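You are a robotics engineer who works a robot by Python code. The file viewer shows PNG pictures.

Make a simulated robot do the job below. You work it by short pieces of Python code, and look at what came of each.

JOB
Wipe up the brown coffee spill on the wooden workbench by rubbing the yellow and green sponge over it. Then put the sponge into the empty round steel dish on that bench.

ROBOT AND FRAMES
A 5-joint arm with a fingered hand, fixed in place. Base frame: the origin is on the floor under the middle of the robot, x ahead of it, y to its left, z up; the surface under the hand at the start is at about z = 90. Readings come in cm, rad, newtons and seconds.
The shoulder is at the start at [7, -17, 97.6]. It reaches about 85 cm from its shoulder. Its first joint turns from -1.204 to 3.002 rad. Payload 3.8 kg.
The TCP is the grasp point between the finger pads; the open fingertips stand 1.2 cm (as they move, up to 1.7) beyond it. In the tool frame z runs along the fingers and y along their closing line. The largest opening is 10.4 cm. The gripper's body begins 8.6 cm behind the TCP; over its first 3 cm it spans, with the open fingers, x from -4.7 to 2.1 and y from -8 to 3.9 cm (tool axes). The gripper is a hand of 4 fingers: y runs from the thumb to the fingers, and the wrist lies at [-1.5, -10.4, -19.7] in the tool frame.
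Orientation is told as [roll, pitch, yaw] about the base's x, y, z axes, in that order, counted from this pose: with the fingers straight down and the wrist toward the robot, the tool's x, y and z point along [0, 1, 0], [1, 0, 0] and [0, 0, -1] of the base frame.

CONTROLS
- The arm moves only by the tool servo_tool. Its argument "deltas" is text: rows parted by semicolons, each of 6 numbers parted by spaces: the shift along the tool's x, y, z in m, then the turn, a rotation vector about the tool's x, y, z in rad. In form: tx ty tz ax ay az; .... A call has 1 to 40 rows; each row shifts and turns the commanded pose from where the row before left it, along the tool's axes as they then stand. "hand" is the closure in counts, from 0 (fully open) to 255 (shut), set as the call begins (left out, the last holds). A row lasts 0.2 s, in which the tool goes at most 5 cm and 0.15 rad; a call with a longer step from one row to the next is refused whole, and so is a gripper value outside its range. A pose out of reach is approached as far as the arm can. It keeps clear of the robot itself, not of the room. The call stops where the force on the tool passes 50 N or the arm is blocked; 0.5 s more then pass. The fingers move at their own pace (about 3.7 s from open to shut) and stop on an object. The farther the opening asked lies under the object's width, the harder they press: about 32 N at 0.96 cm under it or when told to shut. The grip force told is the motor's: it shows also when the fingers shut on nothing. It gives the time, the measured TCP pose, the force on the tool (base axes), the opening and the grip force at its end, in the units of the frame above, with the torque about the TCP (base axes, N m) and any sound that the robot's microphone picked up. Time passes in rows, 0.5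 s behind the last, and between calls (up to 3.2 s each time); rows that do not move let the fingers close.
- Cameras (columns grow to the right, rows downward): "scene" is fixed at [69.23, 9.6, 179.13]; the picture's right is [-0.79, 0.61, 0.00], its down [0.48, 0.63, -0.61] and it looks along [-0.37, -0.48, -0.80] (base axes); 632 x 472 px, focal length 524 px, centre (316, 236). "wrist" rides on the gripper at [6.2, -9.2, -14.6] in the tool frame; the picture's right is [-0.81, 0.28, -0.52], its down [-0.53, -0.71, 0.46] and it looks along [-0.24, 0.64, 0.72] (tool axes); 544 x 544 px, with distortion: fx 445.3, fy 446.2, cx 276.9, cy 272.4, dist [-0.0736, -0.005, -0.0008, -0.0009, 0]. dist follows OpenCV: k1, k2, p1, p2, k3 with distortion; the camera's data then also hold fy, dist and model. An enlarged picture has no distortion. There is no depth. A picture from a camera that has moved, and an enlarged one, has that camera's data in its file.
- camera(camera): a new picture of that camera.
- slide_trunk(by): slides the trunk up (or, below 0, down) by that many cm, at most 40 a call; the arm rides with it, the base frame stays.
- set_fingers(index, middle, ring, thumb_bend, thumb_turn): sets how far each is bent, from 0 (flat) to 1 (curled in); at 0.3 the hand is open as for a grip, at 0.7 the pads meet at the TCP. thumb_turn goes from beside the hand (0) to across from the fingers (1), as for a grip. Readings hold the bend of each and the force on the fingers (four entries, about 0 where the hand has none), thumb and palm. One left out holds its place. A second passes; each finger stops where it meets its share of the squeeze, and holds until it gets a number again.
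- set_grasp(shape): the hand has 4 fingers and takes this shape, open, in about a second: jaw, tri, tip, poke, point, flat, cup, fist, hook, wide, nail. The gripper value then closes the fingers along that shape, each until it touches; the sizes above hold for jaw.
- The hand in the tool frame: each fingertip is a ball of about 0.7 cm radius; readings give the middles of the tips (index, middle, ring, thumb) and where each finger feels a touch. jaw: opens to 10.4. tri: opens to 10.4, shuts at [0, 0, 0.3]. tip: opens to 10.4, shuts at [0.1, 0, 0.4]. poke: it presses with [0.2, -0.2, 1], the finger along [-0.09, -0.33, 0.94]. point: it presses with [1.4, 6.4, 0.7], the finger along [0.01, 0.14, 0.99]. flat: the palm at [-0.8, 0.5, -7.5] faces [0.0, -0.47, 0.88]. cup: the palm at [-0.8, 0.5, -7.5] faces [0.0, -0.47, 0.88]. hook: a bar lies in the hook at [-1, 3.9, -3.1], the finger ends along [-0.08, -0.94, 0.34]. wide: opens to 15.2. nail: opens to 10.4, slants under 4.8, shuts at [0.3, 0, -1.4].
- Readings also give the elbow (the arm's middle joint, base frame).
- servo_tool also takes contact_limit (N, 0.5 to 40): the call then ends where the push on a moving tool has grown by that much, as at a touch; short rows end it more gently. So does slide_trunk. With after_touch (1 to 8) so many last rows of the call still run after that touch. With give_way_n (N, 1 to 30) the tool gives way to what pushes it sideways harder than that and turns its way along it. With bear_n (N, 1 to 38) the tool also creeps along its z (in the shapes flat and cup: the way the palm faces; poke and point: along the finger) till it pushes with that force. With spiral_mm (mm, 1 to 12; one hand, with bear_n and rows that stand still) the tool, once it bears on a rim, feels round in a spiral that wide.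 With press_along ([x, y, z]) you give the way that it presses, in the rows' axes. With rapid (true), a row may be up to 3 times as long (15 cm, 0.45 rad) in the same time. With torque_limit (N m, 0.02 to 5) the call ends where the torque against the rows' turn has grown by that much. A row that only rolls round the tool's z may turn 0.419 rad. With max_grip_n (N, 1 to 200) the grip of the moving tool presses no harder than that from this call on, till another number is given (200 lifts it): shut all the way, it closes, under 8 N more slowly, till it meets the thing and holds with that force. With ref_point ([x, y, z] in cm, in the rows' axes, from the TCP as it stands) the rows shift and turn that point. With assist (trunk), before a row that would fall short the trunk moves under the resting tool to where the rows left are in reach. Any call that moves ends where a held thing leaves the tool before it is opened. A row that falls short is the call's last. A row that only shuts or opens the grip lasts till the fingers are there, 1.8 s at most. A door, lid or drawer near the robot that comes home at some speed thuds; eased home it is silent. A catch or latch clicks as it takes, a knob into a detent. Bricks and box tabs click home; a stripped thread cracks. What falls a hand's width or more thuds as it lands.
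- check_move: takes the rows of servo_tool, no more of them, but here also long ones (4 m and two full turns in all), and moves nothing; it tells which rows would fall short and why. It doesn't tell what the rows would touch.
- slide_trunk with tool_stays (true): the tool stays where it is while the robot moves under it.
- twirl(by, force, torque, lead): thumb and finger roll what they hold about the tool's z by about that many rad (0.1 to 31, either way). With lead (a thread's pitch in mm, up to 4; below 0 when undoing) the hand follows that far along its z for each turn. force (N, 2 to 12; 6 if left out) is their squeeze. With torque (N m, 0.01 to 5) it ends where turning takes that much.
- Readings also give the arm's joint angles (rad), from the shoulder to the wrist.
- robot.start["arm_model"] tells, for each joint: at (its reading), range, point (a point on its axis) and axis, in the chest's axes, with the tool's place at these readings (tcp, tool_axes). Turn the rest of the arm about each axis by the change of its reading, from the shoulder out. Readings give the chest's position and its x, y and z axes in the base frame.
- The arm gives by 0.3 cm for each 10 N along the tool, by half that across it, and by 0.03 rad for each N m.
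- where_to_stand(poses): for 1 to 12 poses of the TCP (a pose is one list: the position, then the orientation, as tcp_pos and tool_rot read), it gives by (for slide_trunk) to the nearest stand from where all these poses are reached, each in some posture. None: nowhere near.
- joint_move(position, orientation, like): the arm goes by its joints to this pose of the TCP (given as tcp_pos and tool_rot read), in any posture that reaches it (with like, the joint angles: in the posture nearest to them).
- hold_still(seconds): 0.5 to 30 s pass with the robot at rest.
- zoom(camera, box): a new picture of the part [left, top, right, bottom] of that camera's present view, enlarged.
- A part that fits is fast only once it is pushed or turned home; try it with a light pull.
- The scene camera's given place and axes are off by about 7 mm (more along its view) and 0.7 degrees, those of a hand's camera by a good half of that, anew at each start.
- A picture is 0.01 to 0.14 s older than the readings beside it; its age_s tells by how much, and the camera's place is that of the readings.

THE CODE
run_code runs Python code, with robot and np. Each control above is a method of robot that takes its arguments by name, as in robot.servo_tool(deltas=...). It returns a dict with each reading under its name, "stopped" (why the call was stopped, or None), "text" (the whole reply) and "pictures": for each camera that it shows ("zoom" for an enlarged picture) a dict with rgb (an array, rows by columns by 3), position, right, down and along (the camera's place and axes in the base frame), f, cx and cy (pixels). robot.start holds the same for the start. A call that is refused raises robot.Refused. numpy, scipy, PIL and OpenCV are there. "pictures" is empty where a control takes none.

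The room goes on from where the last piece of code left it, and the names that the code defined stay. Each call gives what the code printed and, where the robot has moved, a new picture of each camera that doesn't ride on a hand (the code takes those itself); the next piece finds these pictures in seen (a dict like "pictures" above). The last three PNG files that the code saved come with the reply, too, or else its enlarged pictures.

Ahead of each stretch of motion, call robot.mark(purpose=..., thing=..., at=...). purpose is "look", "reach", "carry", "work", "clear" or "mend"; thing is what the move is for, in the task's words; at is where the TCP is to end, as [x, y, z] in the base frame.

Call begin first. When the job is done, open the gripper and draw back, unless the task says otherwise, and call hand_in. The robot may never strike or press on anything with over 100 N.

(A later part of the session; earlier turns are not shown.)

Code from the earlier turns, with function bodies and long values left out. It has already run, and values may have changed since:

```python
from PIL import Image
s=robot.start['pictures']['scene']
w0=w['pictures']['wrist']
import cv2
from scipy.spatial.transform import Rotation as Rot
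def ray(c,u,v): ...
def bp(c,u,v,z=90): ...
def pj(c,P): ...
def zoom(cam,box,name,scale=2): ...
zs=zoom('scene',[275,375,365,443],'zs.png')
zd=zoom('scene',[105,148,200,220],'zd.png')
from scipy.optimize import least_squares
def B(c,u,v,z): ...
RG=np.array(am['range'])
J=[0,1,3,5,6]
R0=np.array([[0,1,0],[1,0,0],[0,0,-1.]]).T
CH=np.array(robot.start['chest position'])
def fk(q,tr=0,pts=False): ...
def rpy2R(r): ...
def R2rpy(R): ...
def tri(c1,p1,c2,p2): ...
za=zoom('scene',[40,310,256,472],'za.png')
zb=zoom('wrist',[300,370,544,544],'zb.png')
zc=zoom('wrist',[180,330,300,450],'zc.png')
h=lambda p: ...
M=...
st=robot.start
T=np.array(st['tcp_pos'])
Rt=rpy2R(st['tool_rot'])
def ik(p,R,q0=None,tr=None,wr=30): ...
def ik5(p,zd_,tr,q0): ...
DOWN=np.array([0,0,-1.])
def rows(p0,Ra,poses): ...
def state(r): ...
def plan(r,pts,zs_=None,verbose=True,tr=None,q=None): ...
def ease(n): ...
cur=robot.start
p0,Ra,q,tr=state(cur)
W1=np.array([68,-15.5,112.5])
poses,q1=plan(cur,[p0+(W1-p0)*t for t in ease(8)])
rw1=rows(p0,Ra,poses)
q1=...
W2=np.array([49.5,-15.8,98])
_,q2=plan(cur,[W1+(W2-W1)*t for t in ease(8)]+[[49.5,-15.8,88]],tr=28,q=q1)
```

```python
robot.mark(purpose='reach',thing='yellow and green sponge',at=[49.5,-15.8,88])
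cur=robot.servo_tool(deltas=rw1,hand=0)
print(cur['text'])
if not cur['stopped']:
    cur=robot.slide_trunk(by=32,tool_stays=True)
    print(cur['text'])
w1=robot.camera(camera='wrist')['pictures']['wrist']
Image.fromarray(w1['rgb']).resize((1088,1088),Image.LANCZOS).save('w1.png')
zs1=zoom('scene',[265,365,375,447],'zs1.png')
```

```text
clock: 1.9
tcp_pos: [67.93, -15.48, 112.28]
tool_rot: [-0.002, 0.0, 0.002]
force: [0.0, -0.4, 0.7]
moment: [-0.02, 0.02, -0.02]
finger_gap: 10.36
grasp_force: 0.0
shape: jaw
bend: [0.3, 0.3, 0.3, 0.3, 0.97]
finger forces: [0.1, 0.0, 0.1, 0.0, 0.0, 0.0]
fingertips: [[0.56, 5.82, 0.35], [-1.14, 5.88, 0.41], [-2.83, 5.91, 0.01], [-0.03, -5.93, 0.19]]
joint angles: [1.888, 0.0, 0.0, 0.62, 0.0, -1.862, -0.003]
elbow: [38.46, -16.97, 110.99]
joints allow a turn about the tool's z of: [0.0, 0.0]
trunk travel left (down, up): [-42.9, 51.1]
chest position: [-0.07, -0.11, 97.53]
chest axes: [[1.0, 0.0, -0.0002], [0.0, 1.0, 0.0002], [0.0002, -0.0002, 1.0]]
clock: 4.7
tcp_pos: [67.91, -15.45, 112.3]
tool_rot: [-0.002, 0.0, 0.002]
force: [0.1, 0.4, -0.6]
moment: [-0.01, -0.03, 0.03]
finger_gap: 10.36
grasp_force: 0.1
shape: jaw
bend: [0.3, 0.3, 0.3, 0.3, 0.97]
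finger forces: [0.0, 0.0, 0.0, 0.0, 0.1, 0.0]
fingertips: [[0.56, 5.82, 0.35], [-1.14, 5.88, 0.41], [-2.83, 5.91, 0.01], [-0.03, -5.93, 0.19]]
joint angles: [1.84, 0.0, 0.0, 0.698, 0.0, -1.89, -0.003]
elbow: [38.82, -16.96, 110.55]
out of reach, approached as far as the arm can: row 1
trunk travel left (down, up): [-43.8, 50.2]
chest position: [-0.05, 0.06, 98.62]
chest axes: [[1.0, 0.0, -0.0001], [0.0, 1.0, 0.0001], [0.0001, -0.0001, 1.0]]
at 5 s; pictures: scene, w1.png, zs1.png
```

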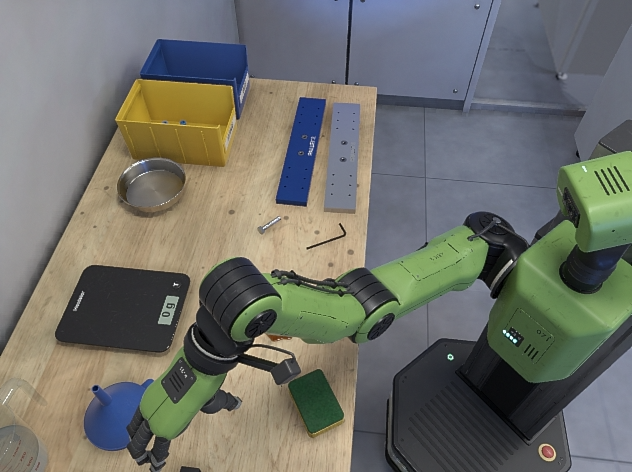

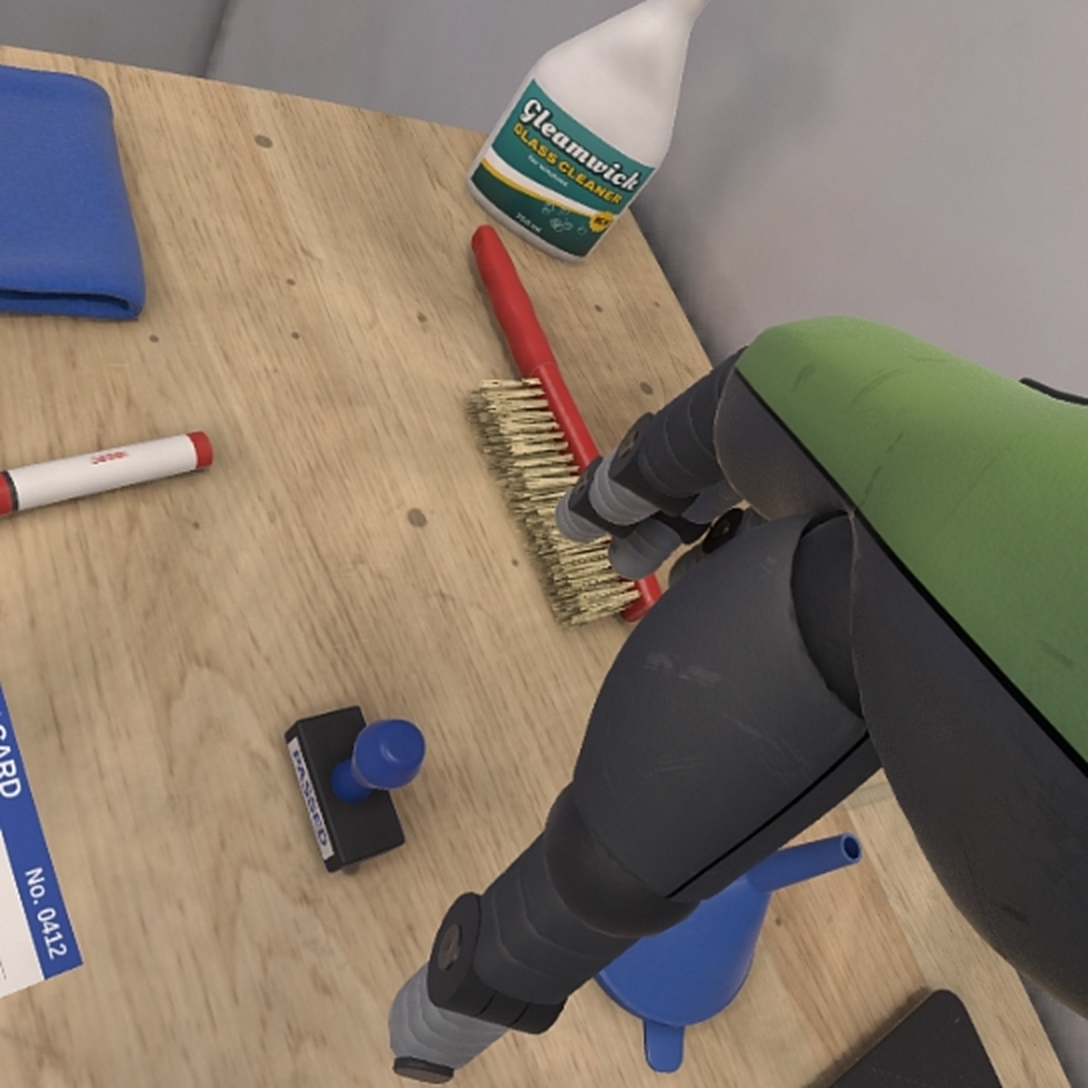

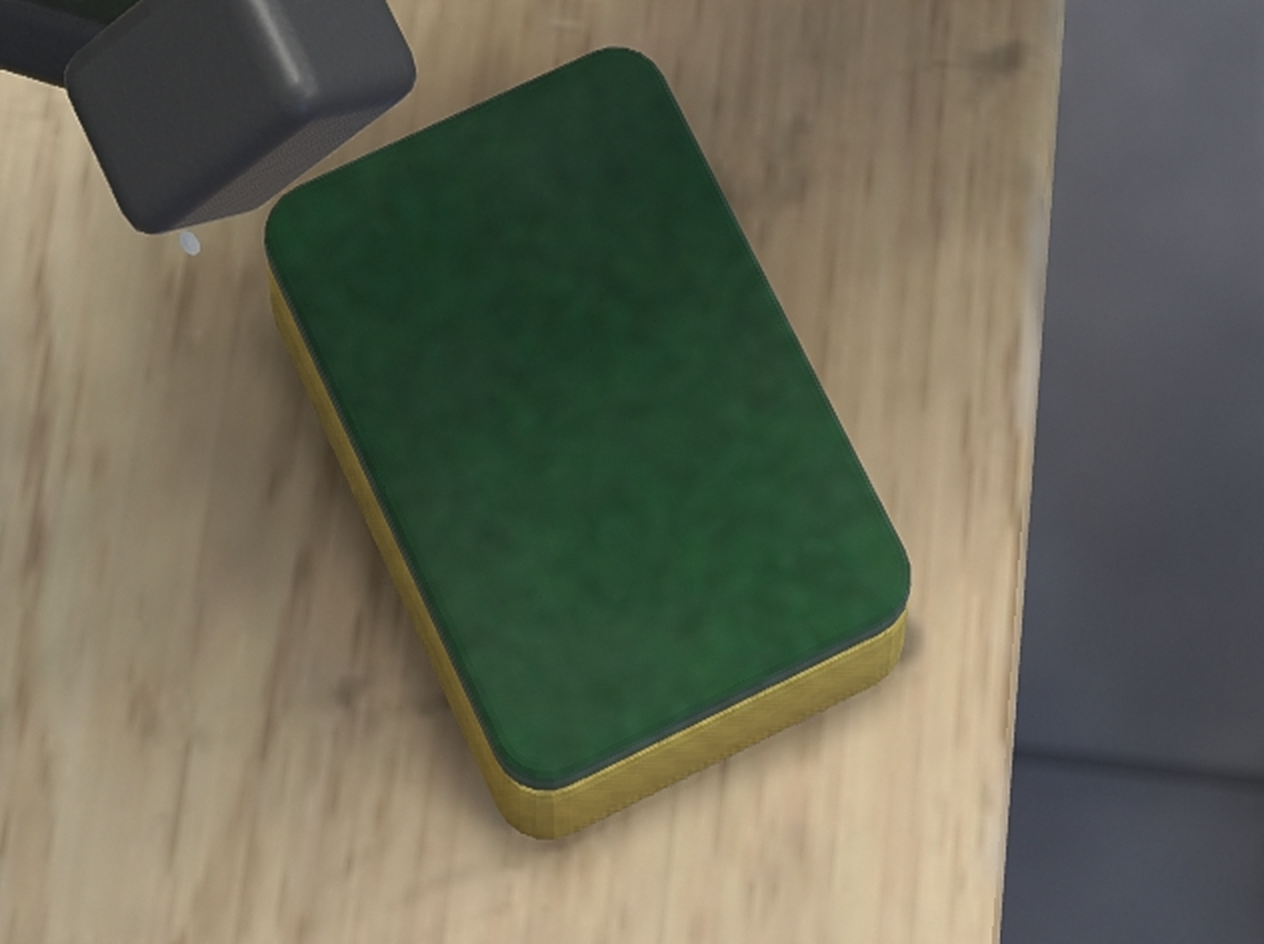

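```python
def blob(c,p,r=7):
    g=cv2.cvtColor(c['rgb'],cv2.COLOR_RGB2GRAY).astype(float)
    u,v=h(p);ui,vi=int(round(u)),int(round(v))
    sub=g[vi-r:vi+r+1,ui-r:ui+r+1];bg=np.median(np.r_[sub[0],sub[-1],sub[:,0],sub[:,-1]])
    wgt=np.clip(bg-sub-0.4*(bg-sub.min()),0,None);yy,xx=np.mgrid[-r:r+1,-r:r+1]
    return ui+(wgt*xx).sum()/wgt.sum(),vi+(wgt*yy).sum()/wgt.sum()
K01=[((367,269),(263,141)),((499,572),(417,517)),((494,410),(421,317)),((404,432),(296,336)),((397,388),(291,282)),((306,442),(154,339)),((628,390),(598,309)),((772,877),(778,921))]
for a,b in K01:
    A,Bq=tri(w0,blob(w0,a),w1,blob(w1,b));print(A,Bq,np.linalg.norm(A-Bq).round(2))
print(tri(za,h((289,463)),w1,blob(w1,(778,921))))
print(tri(za,h((325,457)),w1,h((850,848))),tri(zb,h((468,431)),w1,h((850,848))))
for z in (89,90,91):
    E=[B(zs1,u,v,z) for u,v in((272,262),(497,745),(572,773),(892,612),(905,550),(660,72),(590,52),(288,190))]
    E=np.array(E);print(z,E.mean(0),np.linalg.norm((E[0]+E[1]-E[4]-E[5])/2),np.linalg.norm((E[2]+E[3]-E[6]-E[7])/2),E[2],B(zs1,578,832,z-3))
zq=zoom('scene',[230,295,340,377],'zq.png')
```

```text
[107.22    5.842  89.02 ] [107.323   5.797  89.134] 0.16
[ 89.282 -14.39   88.063] [ 89.364 -14.392  88.128] 0.1
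[102.081  -8.48   88.967] [102.204  -8.539  89.106] 0.19
[94.988 -3.325 88.754] [95.08  -3.343 88.84 ] 0.13
[98.301 -1.19  88.771] [98.403 -1.218 88.871] 0.15
[90.715  2.464 87.124] [90.708  2.465 87.119] 0.01
[114.526 -18.517  88.807] [114.624 -18.65   88.983] 0.24
[ 74.042 -34.329  96.826] [ 74.277 -34.718  97.281] 0.64
(array([ 80.412, -44.088,  85.812]), array([ 80.213, -44.378,  85.954]))
(array([ 77.905, -35.604,  99.812]), array([ 77.472, -36.199, 100.104])) (array([ 76.034, -34.348, 101.744]), array([ 76.21 , -34.395, 101.913]))
89 [ 49.357 -16.359  89.   ] 6.739285073692515 9.884495843268448 [ 52.867 -12.041  89.   ] [ 52.779 -12.017  86.   ]
90 [ 49.578 -16.071  90.   ] 6.664512133786902 9.774826522917088 [ 53.048 -11.801  90.   ] [ 52.955 -11.785  87.   ]
91 [ 49.798 -15.783  91.   ] 6.589739193881292 9.665157202565723 [ 53.23  -11.561  91.   ] [ 53.132 -11.552  88.   ]
at 5 s; pictures: zq.png
```

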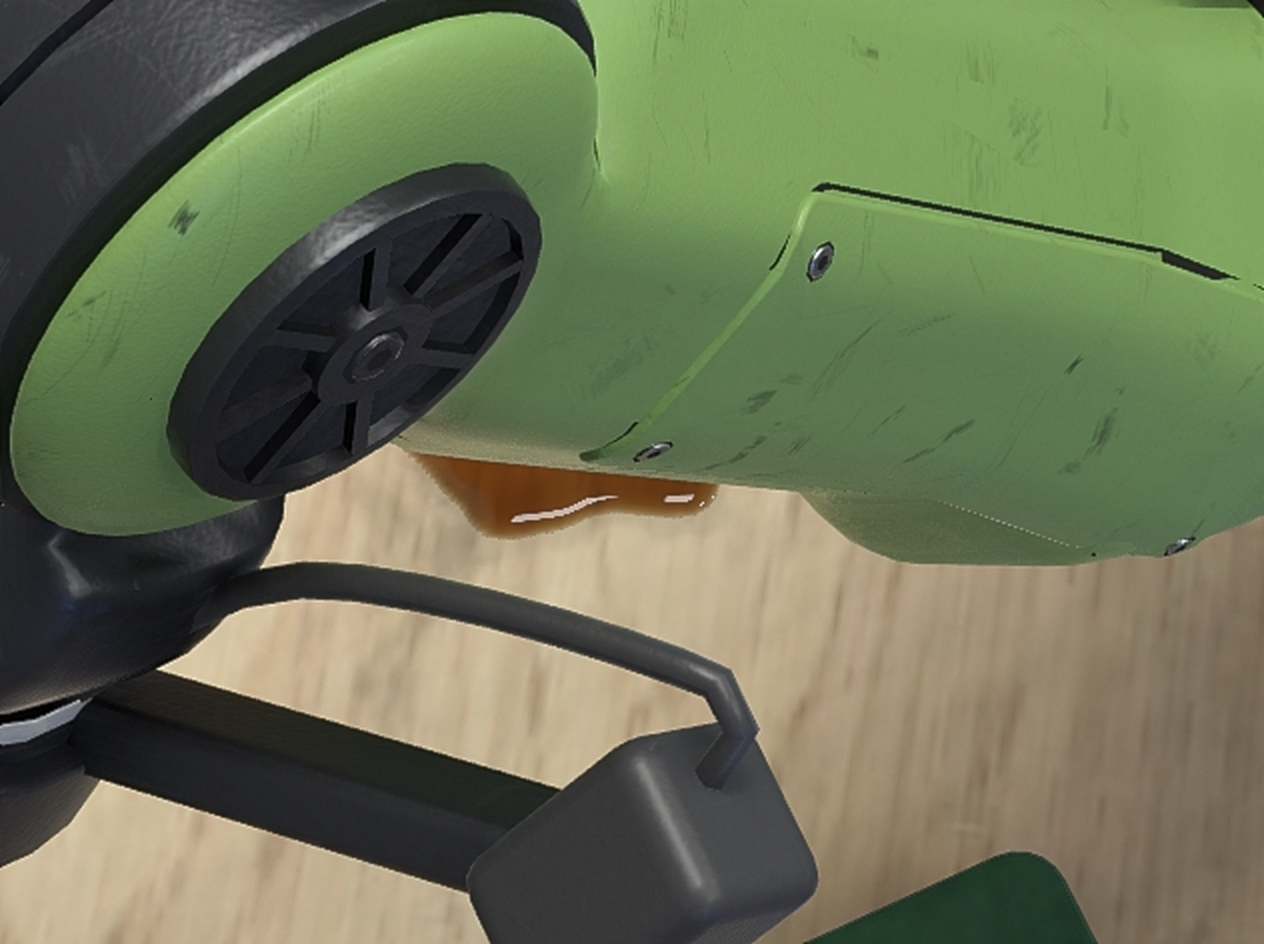

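```python
cur=robot.slide_trunk(by=30)
print(cur['text'])
w2=robot.camera(camera='wrist')['pictures']['wrist']
Image.fromarray(w2['rgb']).resize((1088,1088),Image.LANCZOS).save('w2.png')
zq2=zoom('scene',[230,285,340,367],'zq.png')
for a,b in K01:
    print(pj(w2,bp(w1,*blob(w1,b),87.5))*2)
```

```text
clock: 9.0
tcp_pos: [68.03, -15.55, 142.3]
tool_rot: [-0.002, 0.0, 0.002]
force: [-0.1, 0.6, 0.2]
moment: [-0.03, 0.0, 0.02]
finger_gap: 10.36
grasp_force: 0.0
shape: jaw
bend: [0.3, 0.3, 0.3, 0.3, 0.97]
finger forces: [0.0, 0.0, 0.1, 0.0, 0.0, 0.0]
fingertips: [[0.56, 5.82, 0.35], [-1.14, 5.88, 0.41], [-2.83, 5.91, 0.01], [-0.03, -5.93, 0.19]]
joint angles: [1.834, 0.0, 0.0, 0.703, 0.0, -1.892, -0.003]
elbow: [39.1, -16.83, 140.43]
trunk travel left (down, up): [-73.8, 20.2]
chest position: [0.04, -0.03, 128.66]
chest axes: [[1.0, 0.0, 0.0], [0.0, 1.0, 0.0002], [0.0, -0.0002, 1.0]]
[169.102 402.168]
[268.039 696.242]
[284.869 533.452]
[185.602 563.868]
[184.319 520.374]
[ 82.83  581.845]
[434.631 500.565]
[517.373 971.456]
at 9 s; pictures: scene, w2.png, zq.png
```

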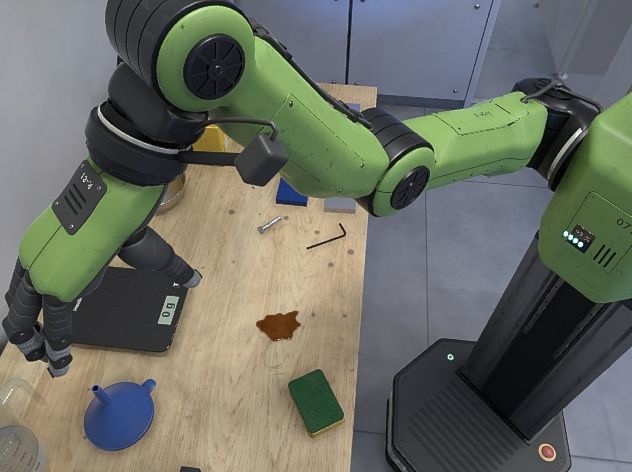

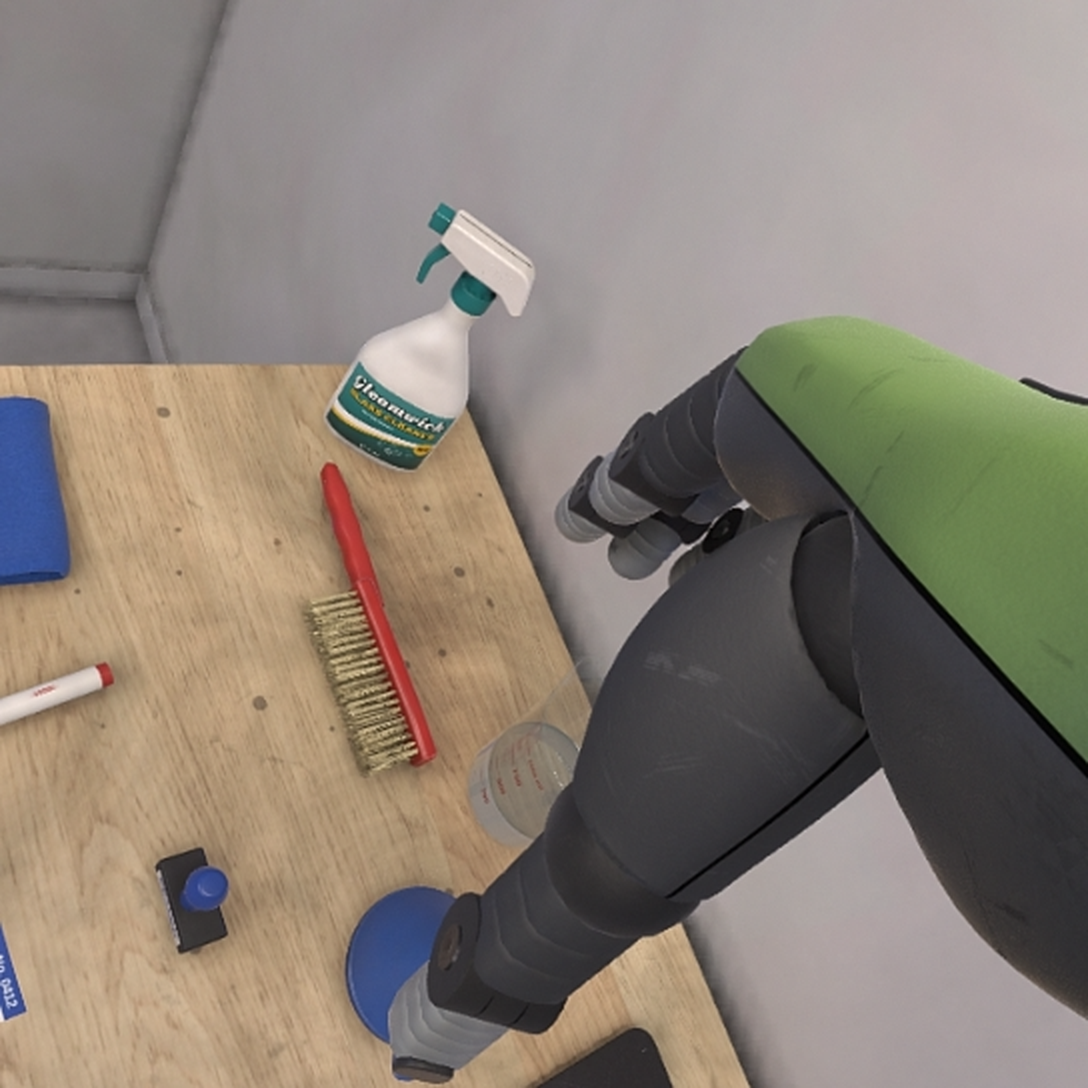

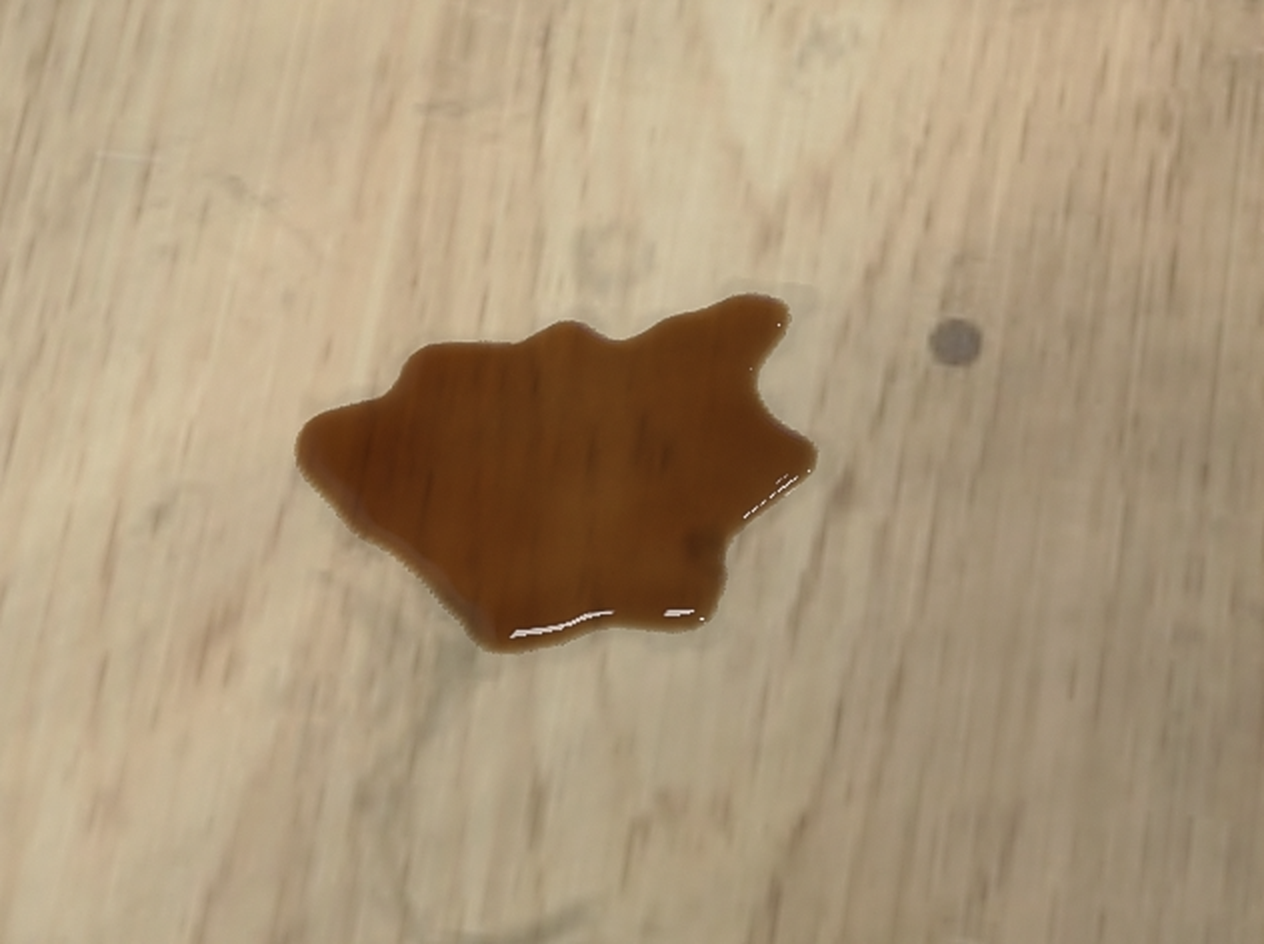

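```python
s2=seen['scene'];st2=cur
K2=[(163,412),(260,703),(278,542),(179,572),(178,529),(77,591),(427,509)]
for (a,b),c in zip(K01,K2):
    A,Bq=tri(w1,blob(w1,b),w2,blob(w2,c,5));C,D=tri(w0,blob(w0,a),w2,blob(w2,c,5));print((A+Bq)/2,np.linalg.norm(A-Bq).round(2),(C+D)/2,np.linalg.norm(C-D).round(2))
# spill outline
hsv=cv2.cvtColor(zq2['rgb'],cv2.COLOR_RGB2HSV)
m=(hsv[...,1]>130).astype(np.uint8)
cs,_=cv2.findContours(m,cv2.RETR_EXTERNAL,cv2.CHAIN_APPROX_NONE)
print([cv2.contourArea(c) for c in cs])
spill_px=max(cs,key=cv2.contourArea)[:,0,:]
SP=np.array([bp(zq2,u,v,86.5) for u,v in spill_px]);print(SP.min(0),SP.max(0),SP.mean(0))
print(cv2.minAreaRect(SP[:,:2].astype(np.float32)))
zt=zoom('scene',[160,250,240,310],'zt.png')
zf=zoom('scene',[0,315,100,390],'zf.png')
T=np.array(cur['tcp_pos']);Rt=rpy2R(cur['tool_rot'])
for f in cur['fingertips']:
    P=T+Rt@f;print(P,pj(zf,P)*2,pj(zt,P)*2)
zw=zoom('scene',[170,30,320,200],'zw.png')
print('cam',pj(zw,w2['position'])*2, pj(zs1,w1['position'])*2,pj(s,w0['position'])*2)
```

```text
[106.761   5.761  89.542] 0.26 [106.776   5.848  89.431] 0.13
[ 87.895 -14.041  90.015] 0.21 [ 88.1   -13.972  89.574] 0.01
[101.395  -8.429  89.81 ] 0.25 [101.578  -8.352  89.474] 0.11
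[94.208 -3.372 89.737] 0.23 [94.284 -3.264 89.541] 0.05
[97.516 -1.27  89.701] 0.25 [97.578 -1.156 89.527] 0.06
[88.612  1.84  89.675] 0.27 [88.674  2.148 89.578] 0.34
[113.553 -18.362  89.725] 0.22 [113.927 -18.333  89.274] 0.04
[0.0, 28921.0]
[ 40.685 -36.602  86.5  ] [ 49.078 -29.455  86.5  ] [ 45.217 -33.126  86.5  ]
((45.72880554199219, -33.026668548583984), (6.092056751251221, 8.713630676269531), 62.11137390136719)
[ 73.849 -14.979 141.949] [882.04  543.716] [-1412.176  1702.433]
[ 73.912 -16.679 141.892] [769.438 348.085] [-1552.928  1457.896]
[ 73.946 -18.368 142.296] [637.168 124.495] [-1718.264  1178.41 ]
[ 62.1   -15.592 142.11 ] [2531.051 -534.715] [649.075 354.403]
cam [720.414 808.285] [236.989 121.132] [835.386 688.655]
at 9 s; pictures: zt.png, zf.png, zw.png
```

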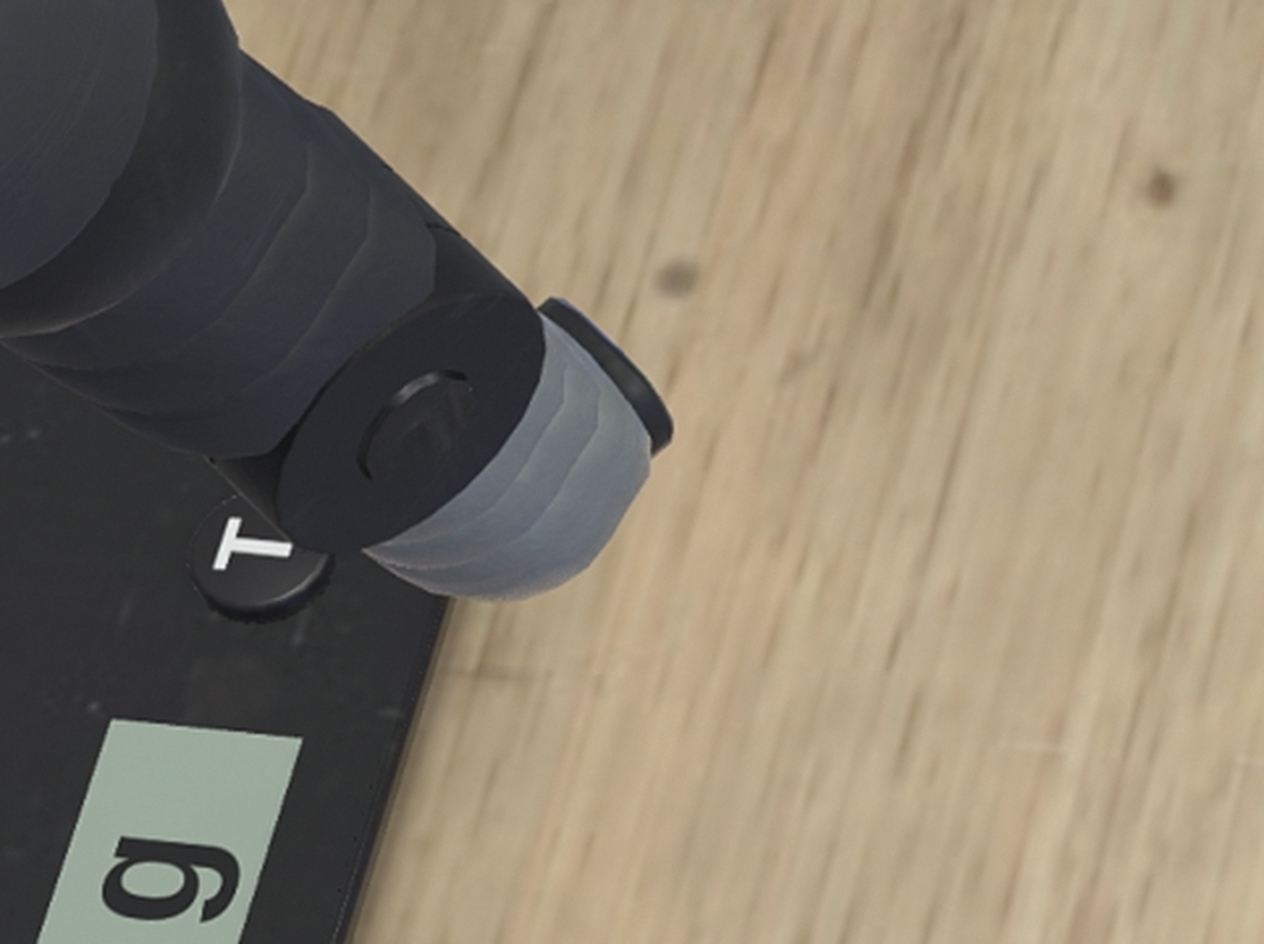

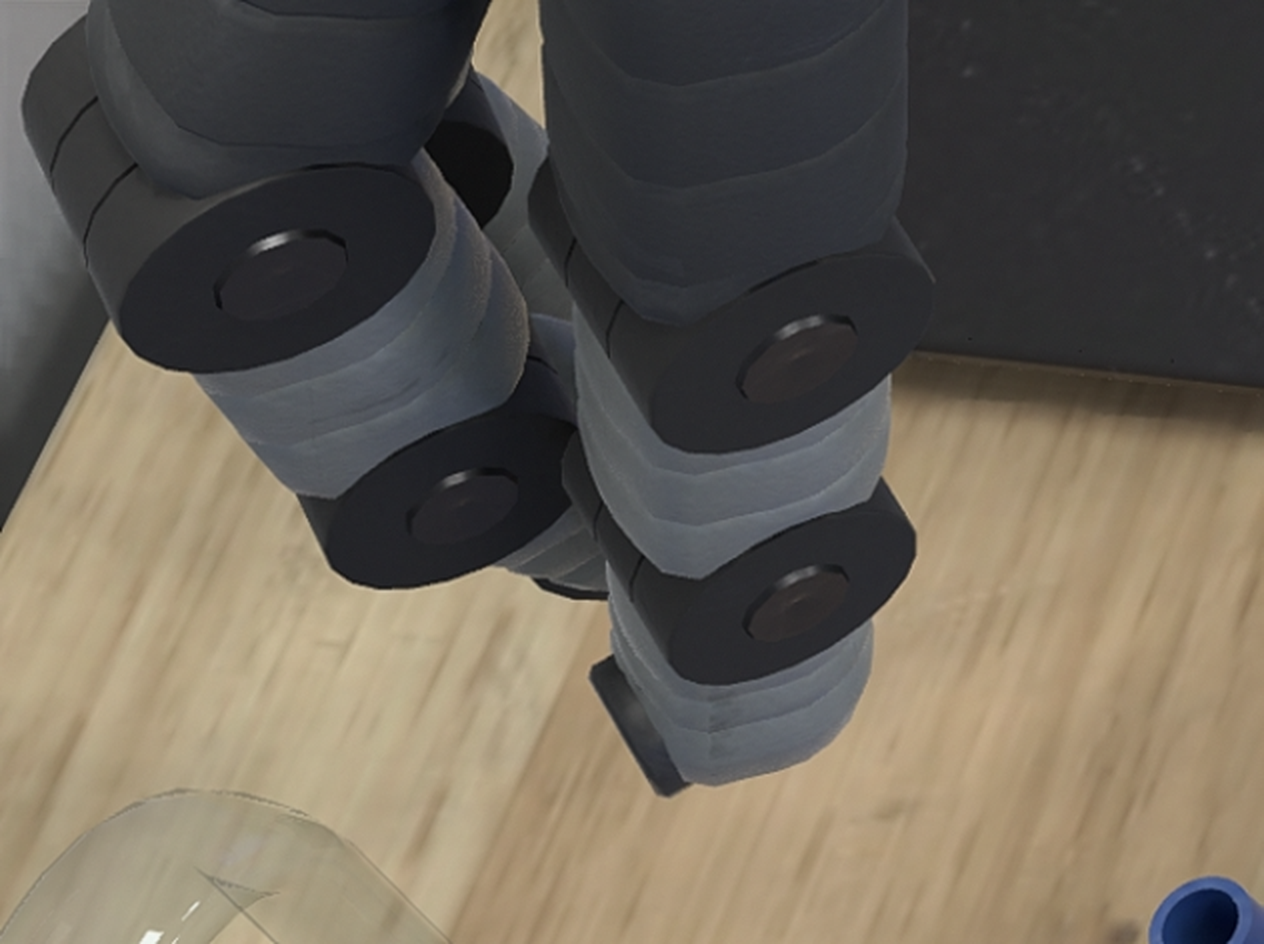

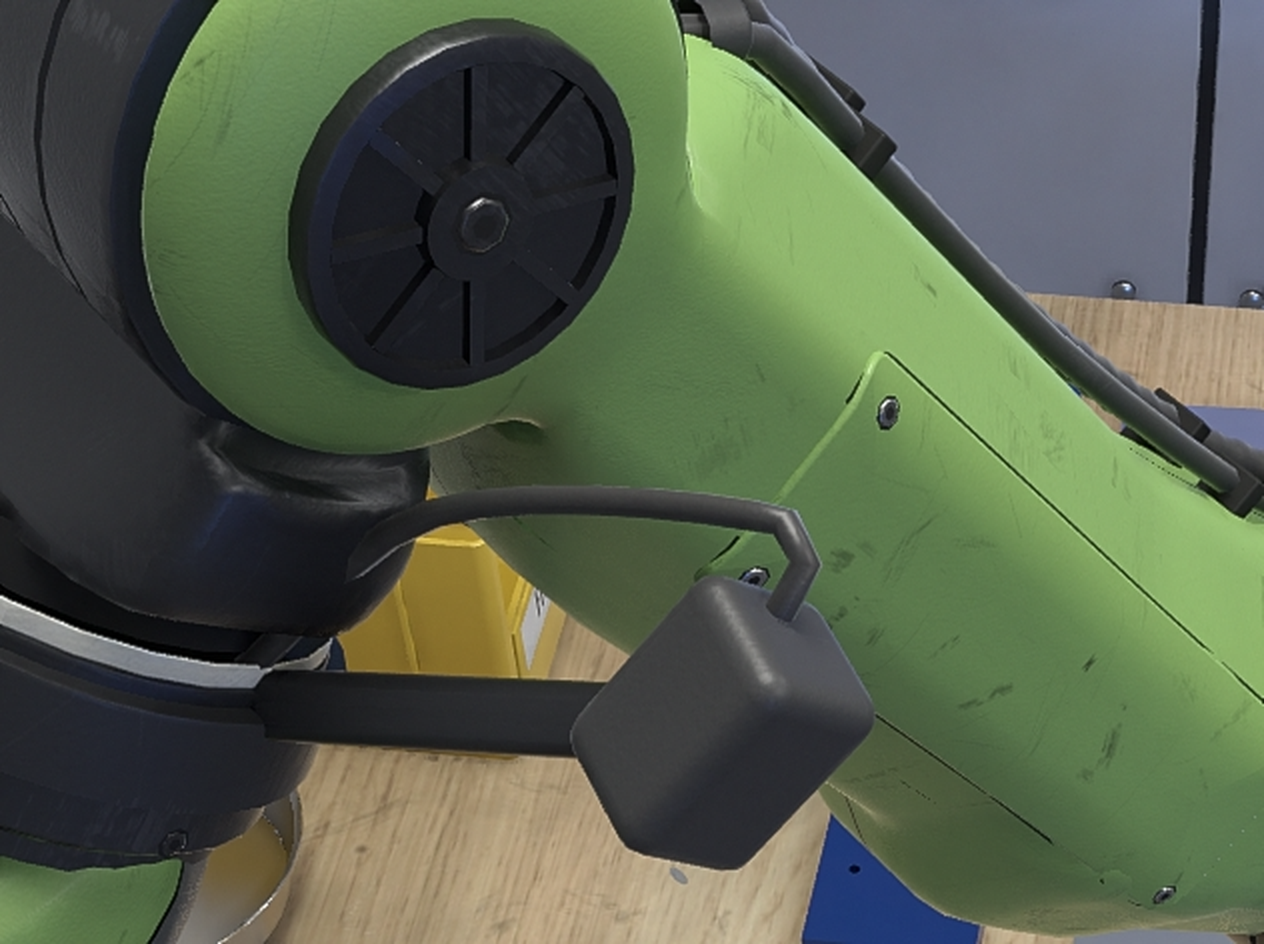

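```python
TOOL={0:(np.array(robot.start['tcp_pos']),rpy2R(robot.start['tool_rot'])),1:(np.array([67.91,-15.45,112.3]),rpy2R([-.002,0,.002])),2:(np.array(st2['tcp_pos']),rpy2R(st2['tool_rot']))}
Qs={0:(np.array(robot.start['joint angles'])[J],0),1:(np.array([1.84,0,.698,-1.89,-.003]),1.09),2:(np.array(st2['joint angles'])[J],31.13)}
def corr(c,x,Rt=None):
    c=dict(c);dp=x[:3] if Rt is None else Rt@x[:3];rv=x[3:6] if Rt is None else Rt@x[3:6]
    R=Rot.from_rotvec(np.radians(rv)).as_matrix();c['position']=np.array(c['position'])+dp
    for k in('right','down','along'):c[k]=R@np.array(c[k])
    return c
# free points: (on_bench, [(cam,toolidx or None,pixel)])
PTS=[]
for (a,b),c in zip(K01,K2):
    PTS.append((True,[(w0,0,blob(w0,a,4)),(w1,1,blob(w1,b)),(w2,2,blob(w2,c,5))]))
PTS[0][1][0]=(w0,0,blob(w0,K01[0][0]));PTS[1][1][0]=(w0,0,blob(w0,K01[1][0]))
PTS+= [(True,[(za,None,h((289,463))),(zb,0,h((363,554))),(w1,1,h((778,921)))]),
 (False,[(za,None,h((664,408))),(zb,0,h((194,778))),(w1,1,h((665,1071)))]),
 (False,[(za,None,h((325,457))),(zb,0,h((468,429))),(w1,1,h((850,848)))]),
 (False,[(za,None,h((134,122))),(zb,0,h((665,731))),(w1,1,h((956,1020))),(w2,2,h((645,1050)))]),
 (False,[(za,None,h((828,913))),(zc,0,h((673,683))),(w1,1,h((404,843))),(w2,2,h((227,936)))])]
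KN=[(zt,2,np.array([-0.03,-5.93,0.19]),h((520,475)),.15),(zf,2,np.array([0.56,5.82,0.35]),h((750,668)),.15)]
LENS=[(zw,2,h((679,876))),(zs1,1,h((190,243))),(s,0,h((829,703)))]
HUB=[(zw,2,h((484,224))),(zq,1,h((378,355))),(s,0,h((793,549)))]
def perp(c,px,P):
    d=ray(c,*px);d=d/np.linalg.norm(d);v=P-c['position'];return v-d*(v@d)
def solve(verbose=True):
    init=[]
    for on,ob in PTS:
        a,b=tri(ob[0][0],ob[0][2],ob[-1][0],ob[-1][2]);init.append((a+b)/2)
    def f(x):
        xs,xw,zb_,hub,ln=x[:6],x[6:12],x[12],x[13],x[14:17];P=x[17:].reshape(-1,3);r=[xs[:3]/.7,xs[3:]/.7,xw[:3]/.4,xw[3:]/.4,[(zb_-ZPRI[0])/ZPRI[1]],ln/.5]
        for (on,ob),p in zip(PTS,P):
            if on:r.append([(p[2]-zb_)/.02])
            for c,k,px in ob:
                r.append(perp(corr(c,xs) if k is None else corr(c,xw,TOOL[k][1]),px,p)/.08)
        for c,k,t,px,sg in KN: r.append(perp(corr(c,xs),px,TOOL[k][0]+TOOL[k][1]@t)/sg)
        for c,k,px in LENS: r.append(perp(corr(c,xs),px,TOOL[k][0]+TOOL[k][1]@(np.array([6.24,-9.18,-14.64])+ln))/.08)
        for c,k,px in HUB:
            q,tr=Qs[k];p,R,jp=fk(q,tr,True);n=np.cross(jp[3]-jp[2],jp[4]-jp[3]);n/=np.linalg.norm(n);n*=np.sign(n[1])
            r.append(perp(corr(c,xs),px,jp[3]+(TOOL[k][0]-p)+hub*n)/.12)
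        return np.concatenate(r)
    r=least_squares(f,np.r_[np.zeros(12),90,4,np.zeros(3),np.ravel(init)],loss='soft_l1')
    cov=np.linalg.inv(r.jac.T@r.jac)
    if verbose: print('scene',r.x[:6],'wrist',r.x[6:12],'bench',r.x[12],np.sqrt(cov[12,12]),r.x[13:17],'max res',np.abs(r.fun).max())
    return r.x
ZPRI=(90,2)
X=solve();XS=X[:6];XW=X[6:12];ZB=X[12]
print(X[17:].reshape(-1,3))
SPX=((272,262),(497,745),(572,773),(892,612),(905,550),(660,72),(590,52),(288,190))
def report():
    global SP
    E=np.array([B(corr(zs1,XS),u,v,ZB+2.9) for u,v in SPX]);d=E[1]-E[0]+E[4]-E[5]
    print('sponge',E.mean(0),np.linalg.norm((E[0]+E[1]-E[4]-E[5])/2),np.linalg.norm((E[2]+E[3]-E[6]-E[7])/2),np.degrees(np.arctan2(d[1],d[0])),E[2],B(corr(zs1,XS),578,832,ZB))
    SP=np.array([bp(corr(zq2,XS),u,v,ZB) for u,v in spill_px]);print('spill',SP.min(0),SP.max(0),cv2.minAreaRect(SP[:,:2].astype(np.float32)))
    print('dish',B(corr(zd,XS),665,560,ZB+.2))
report()
```

```text
scene [-0.214 -0.024  0.299 -0.079  0.244 -1.203] wrist [-0.067 -0.058  0.093 -0.344 -0.451  0.262] bench 89.51754468363002 0.34298640089724153 [ 3.698  0.555  0.041 -0.209] max res 1.7188370460306035
[[107.182   5.095  89.517]
 [ 88.51  -14.707  89.517]
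 [102.04   -9.101  89.518]
 [ 94.709  -3.966  89.517]
 [ 98.017  -1.875  89.517]
 [ 89.016   1.256  89.517]
 [114.336 -19.181  89.518]
 [ 78.355 -42.51   89.519]
 [ 68.646 -36.808  89.744]
 [ 76.221 -34.866 101.991]
 [ 77.253 -55.03   91.488]
 [ 71.968 -20.312  91.563]]
sponge [ 48.91  -15.226  92.418] 6.51897443091583 9.562186818901955 76.97860702969903 [ 52.394 -11.119  92.418] [ 52.297 -11.098  89.518]
spill [ 39.998 -35.029  89.518] [ 48.118 -28.019  89.518] ((44.91408157348633, -31.502138137817383), (5.934010982513428, 8.470823287963867), 61.00722122192383)
dish [ 46.555 -77.532  89.718]
at 9 s; pictures: none, as the robot has not moved
```

```python
def ikv(p,a_tool,a_base,tr,q0):
    lo=RG[J,0];hi=RG[J,1]
    def f(x):
        pp,RR=fk(x,tr);return np.r_[pp-p,30*(RR@a_tool-a_base)]
    r=least_squares(f,np.clip(q0,lo+1e-3,hi-1e-3),bounds=(lo,hi))
    return r.x,fk(r.x,tr)[1],np.linalg.norm(r.fun)
p0,Ra,q,tr=state(cur)
yaw=np.radians(-12.5);yd=np.array([np.cos(yaw),np.sin(yaw),0])
G=np.array([49.0,-14.8,92.3]);PG=G+[0,0,7]
qg,Rg,e=ikv(G,np.array([0,1,0.]),yd,tr,np.array([.2,0,2.1,-1.6,.2]));print(qg,np.degrees(R2rpy(Rg)),e)
qp,Rp,e=ikv(PG,np.array([0,1,0.]),yd,tr,qg);print(qp,np.degrees(R2rpy(Rp)),e)
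def trap(n,k=3):
    v=np.minimum(1,np.minimum(np.arange(1,n+1),np.arange(n,0,-1))/(k+.5));return np.cumsum(v)/v.sum()
off=p0-fk(q,tr)[0];print(off)
poses=[]
for t in trap(15):
    p,R=fk(q+(qp-q)*t,tr);poses.append((p+off*(1-t),R));print(p.round(1),np.degrees(R2rpy(R)).round(1))
rw=rows(p0,Ra,poses)
ck=robot.check_move(deltas=rw);print(ck['text'])
if ck['text'].startswith('every row'):
    robot.mark(purpose='reach',thing='yellow and green sponge',at=G.tolist())
    cur=robot.servo_tool(deltas=rw,hand=0);print(cur['text'])
    w3=robot.camera(camera='wrist')['pictures']['wrist'];st3=cur
    Image.fromarray(w3['rgb']).resize((1088,1088),Image.LANCZOS).save('w3.png')
    zs3=zoom('scene',[250,340,390,445],'zs3.png')
```

```text
[ 0.131  0.004  2.146 -1.613  0.274] [  9.384   0.    -12.5  ] 1.500000004148931e-07
[ 0.282  0.004  2.254 -1.874  0.273] [  9.358   0.    -12.5  ] 1.5000000335146648e-07
[0.114 0.006 0.03 ]
[ 68.3 -15.5 141.1] [ 0.1  0.  -0.2]
[ 69.  -15.5 138.8] [ 0.6 -0.  -0.8]
[ 69.8 -15.5 135.3] [ 1.2 -0.1 -1.6]
[ 70.1 -15.4 131.1] [ 2.  -0.1 -2.7]
[ 70.  -15.3 126.9] [ 2.7 -0.2 -3.7]
[ 69.3 -15.3 122.7] [ 3.5 -0.2 -4.7]
[ 68.1 -15.2 118.7] [ 4.3 -0.2 -5.8]
[ 66.4 -15.2 114.9] [ 5.  -0.2 -6.8]
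[ 64.3 -15.1 111.3] [ 5.8 -0.2 -7.8]
[ 61.7 -15.  108. ] [ 6.5 -0.2 -8.8]
[ 58.7 -15.  105.1] [ 7.3 -0.2 -9.8]
[ 55.4 -14.9 102.6] [  8.1  -0.1 -10.8]
[ 52.3 -14.9 100.8] [  8.7  -0.1 -11.7]
[ 50.1 -14.8  99.7] [  9.1  -0.  -12.2]
[ 49.  -14.8  99.3] [  9.4   0.  -12.5]
every row is in reach
fingertips at the last pose, as now bent (base frame): [[54.7, -15.4, 99.1], [54.5, -17.0, 98.7], [54.1, -18.7, 98.8], [43.2, -13.4, 99.1]]
clock: 12.5
tcp_pos: [48.84, -14.85, 99.34]
tool_rot: [0.16, -0.001, -0.218]
force: [0.8, 0.2, -0.2]
moment: [0.02, 0.02, 0.0]
finger_gap: 10.36
grasp_force: 0.0
shape: jaw
bend: [0.3, 0.3, 0.3, 0.3, 0.97]
finger forces: [0.0, 0.1, 0.0, 0.0, 0.0, 0.0]
fingertips: [[0.56, 5.82, 0.35], [-1.14, 5.88, 0.41], [-2.83, 5.91, 0.01], [-0.03, -5.93, 0.19]]
joint angles: [0.281, 0.007, 0.0, 2.262, 0.0, -1.876, 0.272]
elbow: [19.36, -17.06, 96.97]
joints allow a turn about the tool's z of: [0.0, 0.0]
trunk travel left (down, up): [-73.8, 20.2]
chest position: [0.04, -0.03, 128.66]
chest axes: [[1.0, 0.0, 0.0], [0.0, 1.0, 0.0001], [0.0, -0.0001, 1.0]]
at 12 s; pictures: scene, w3.png, zs3.png
```

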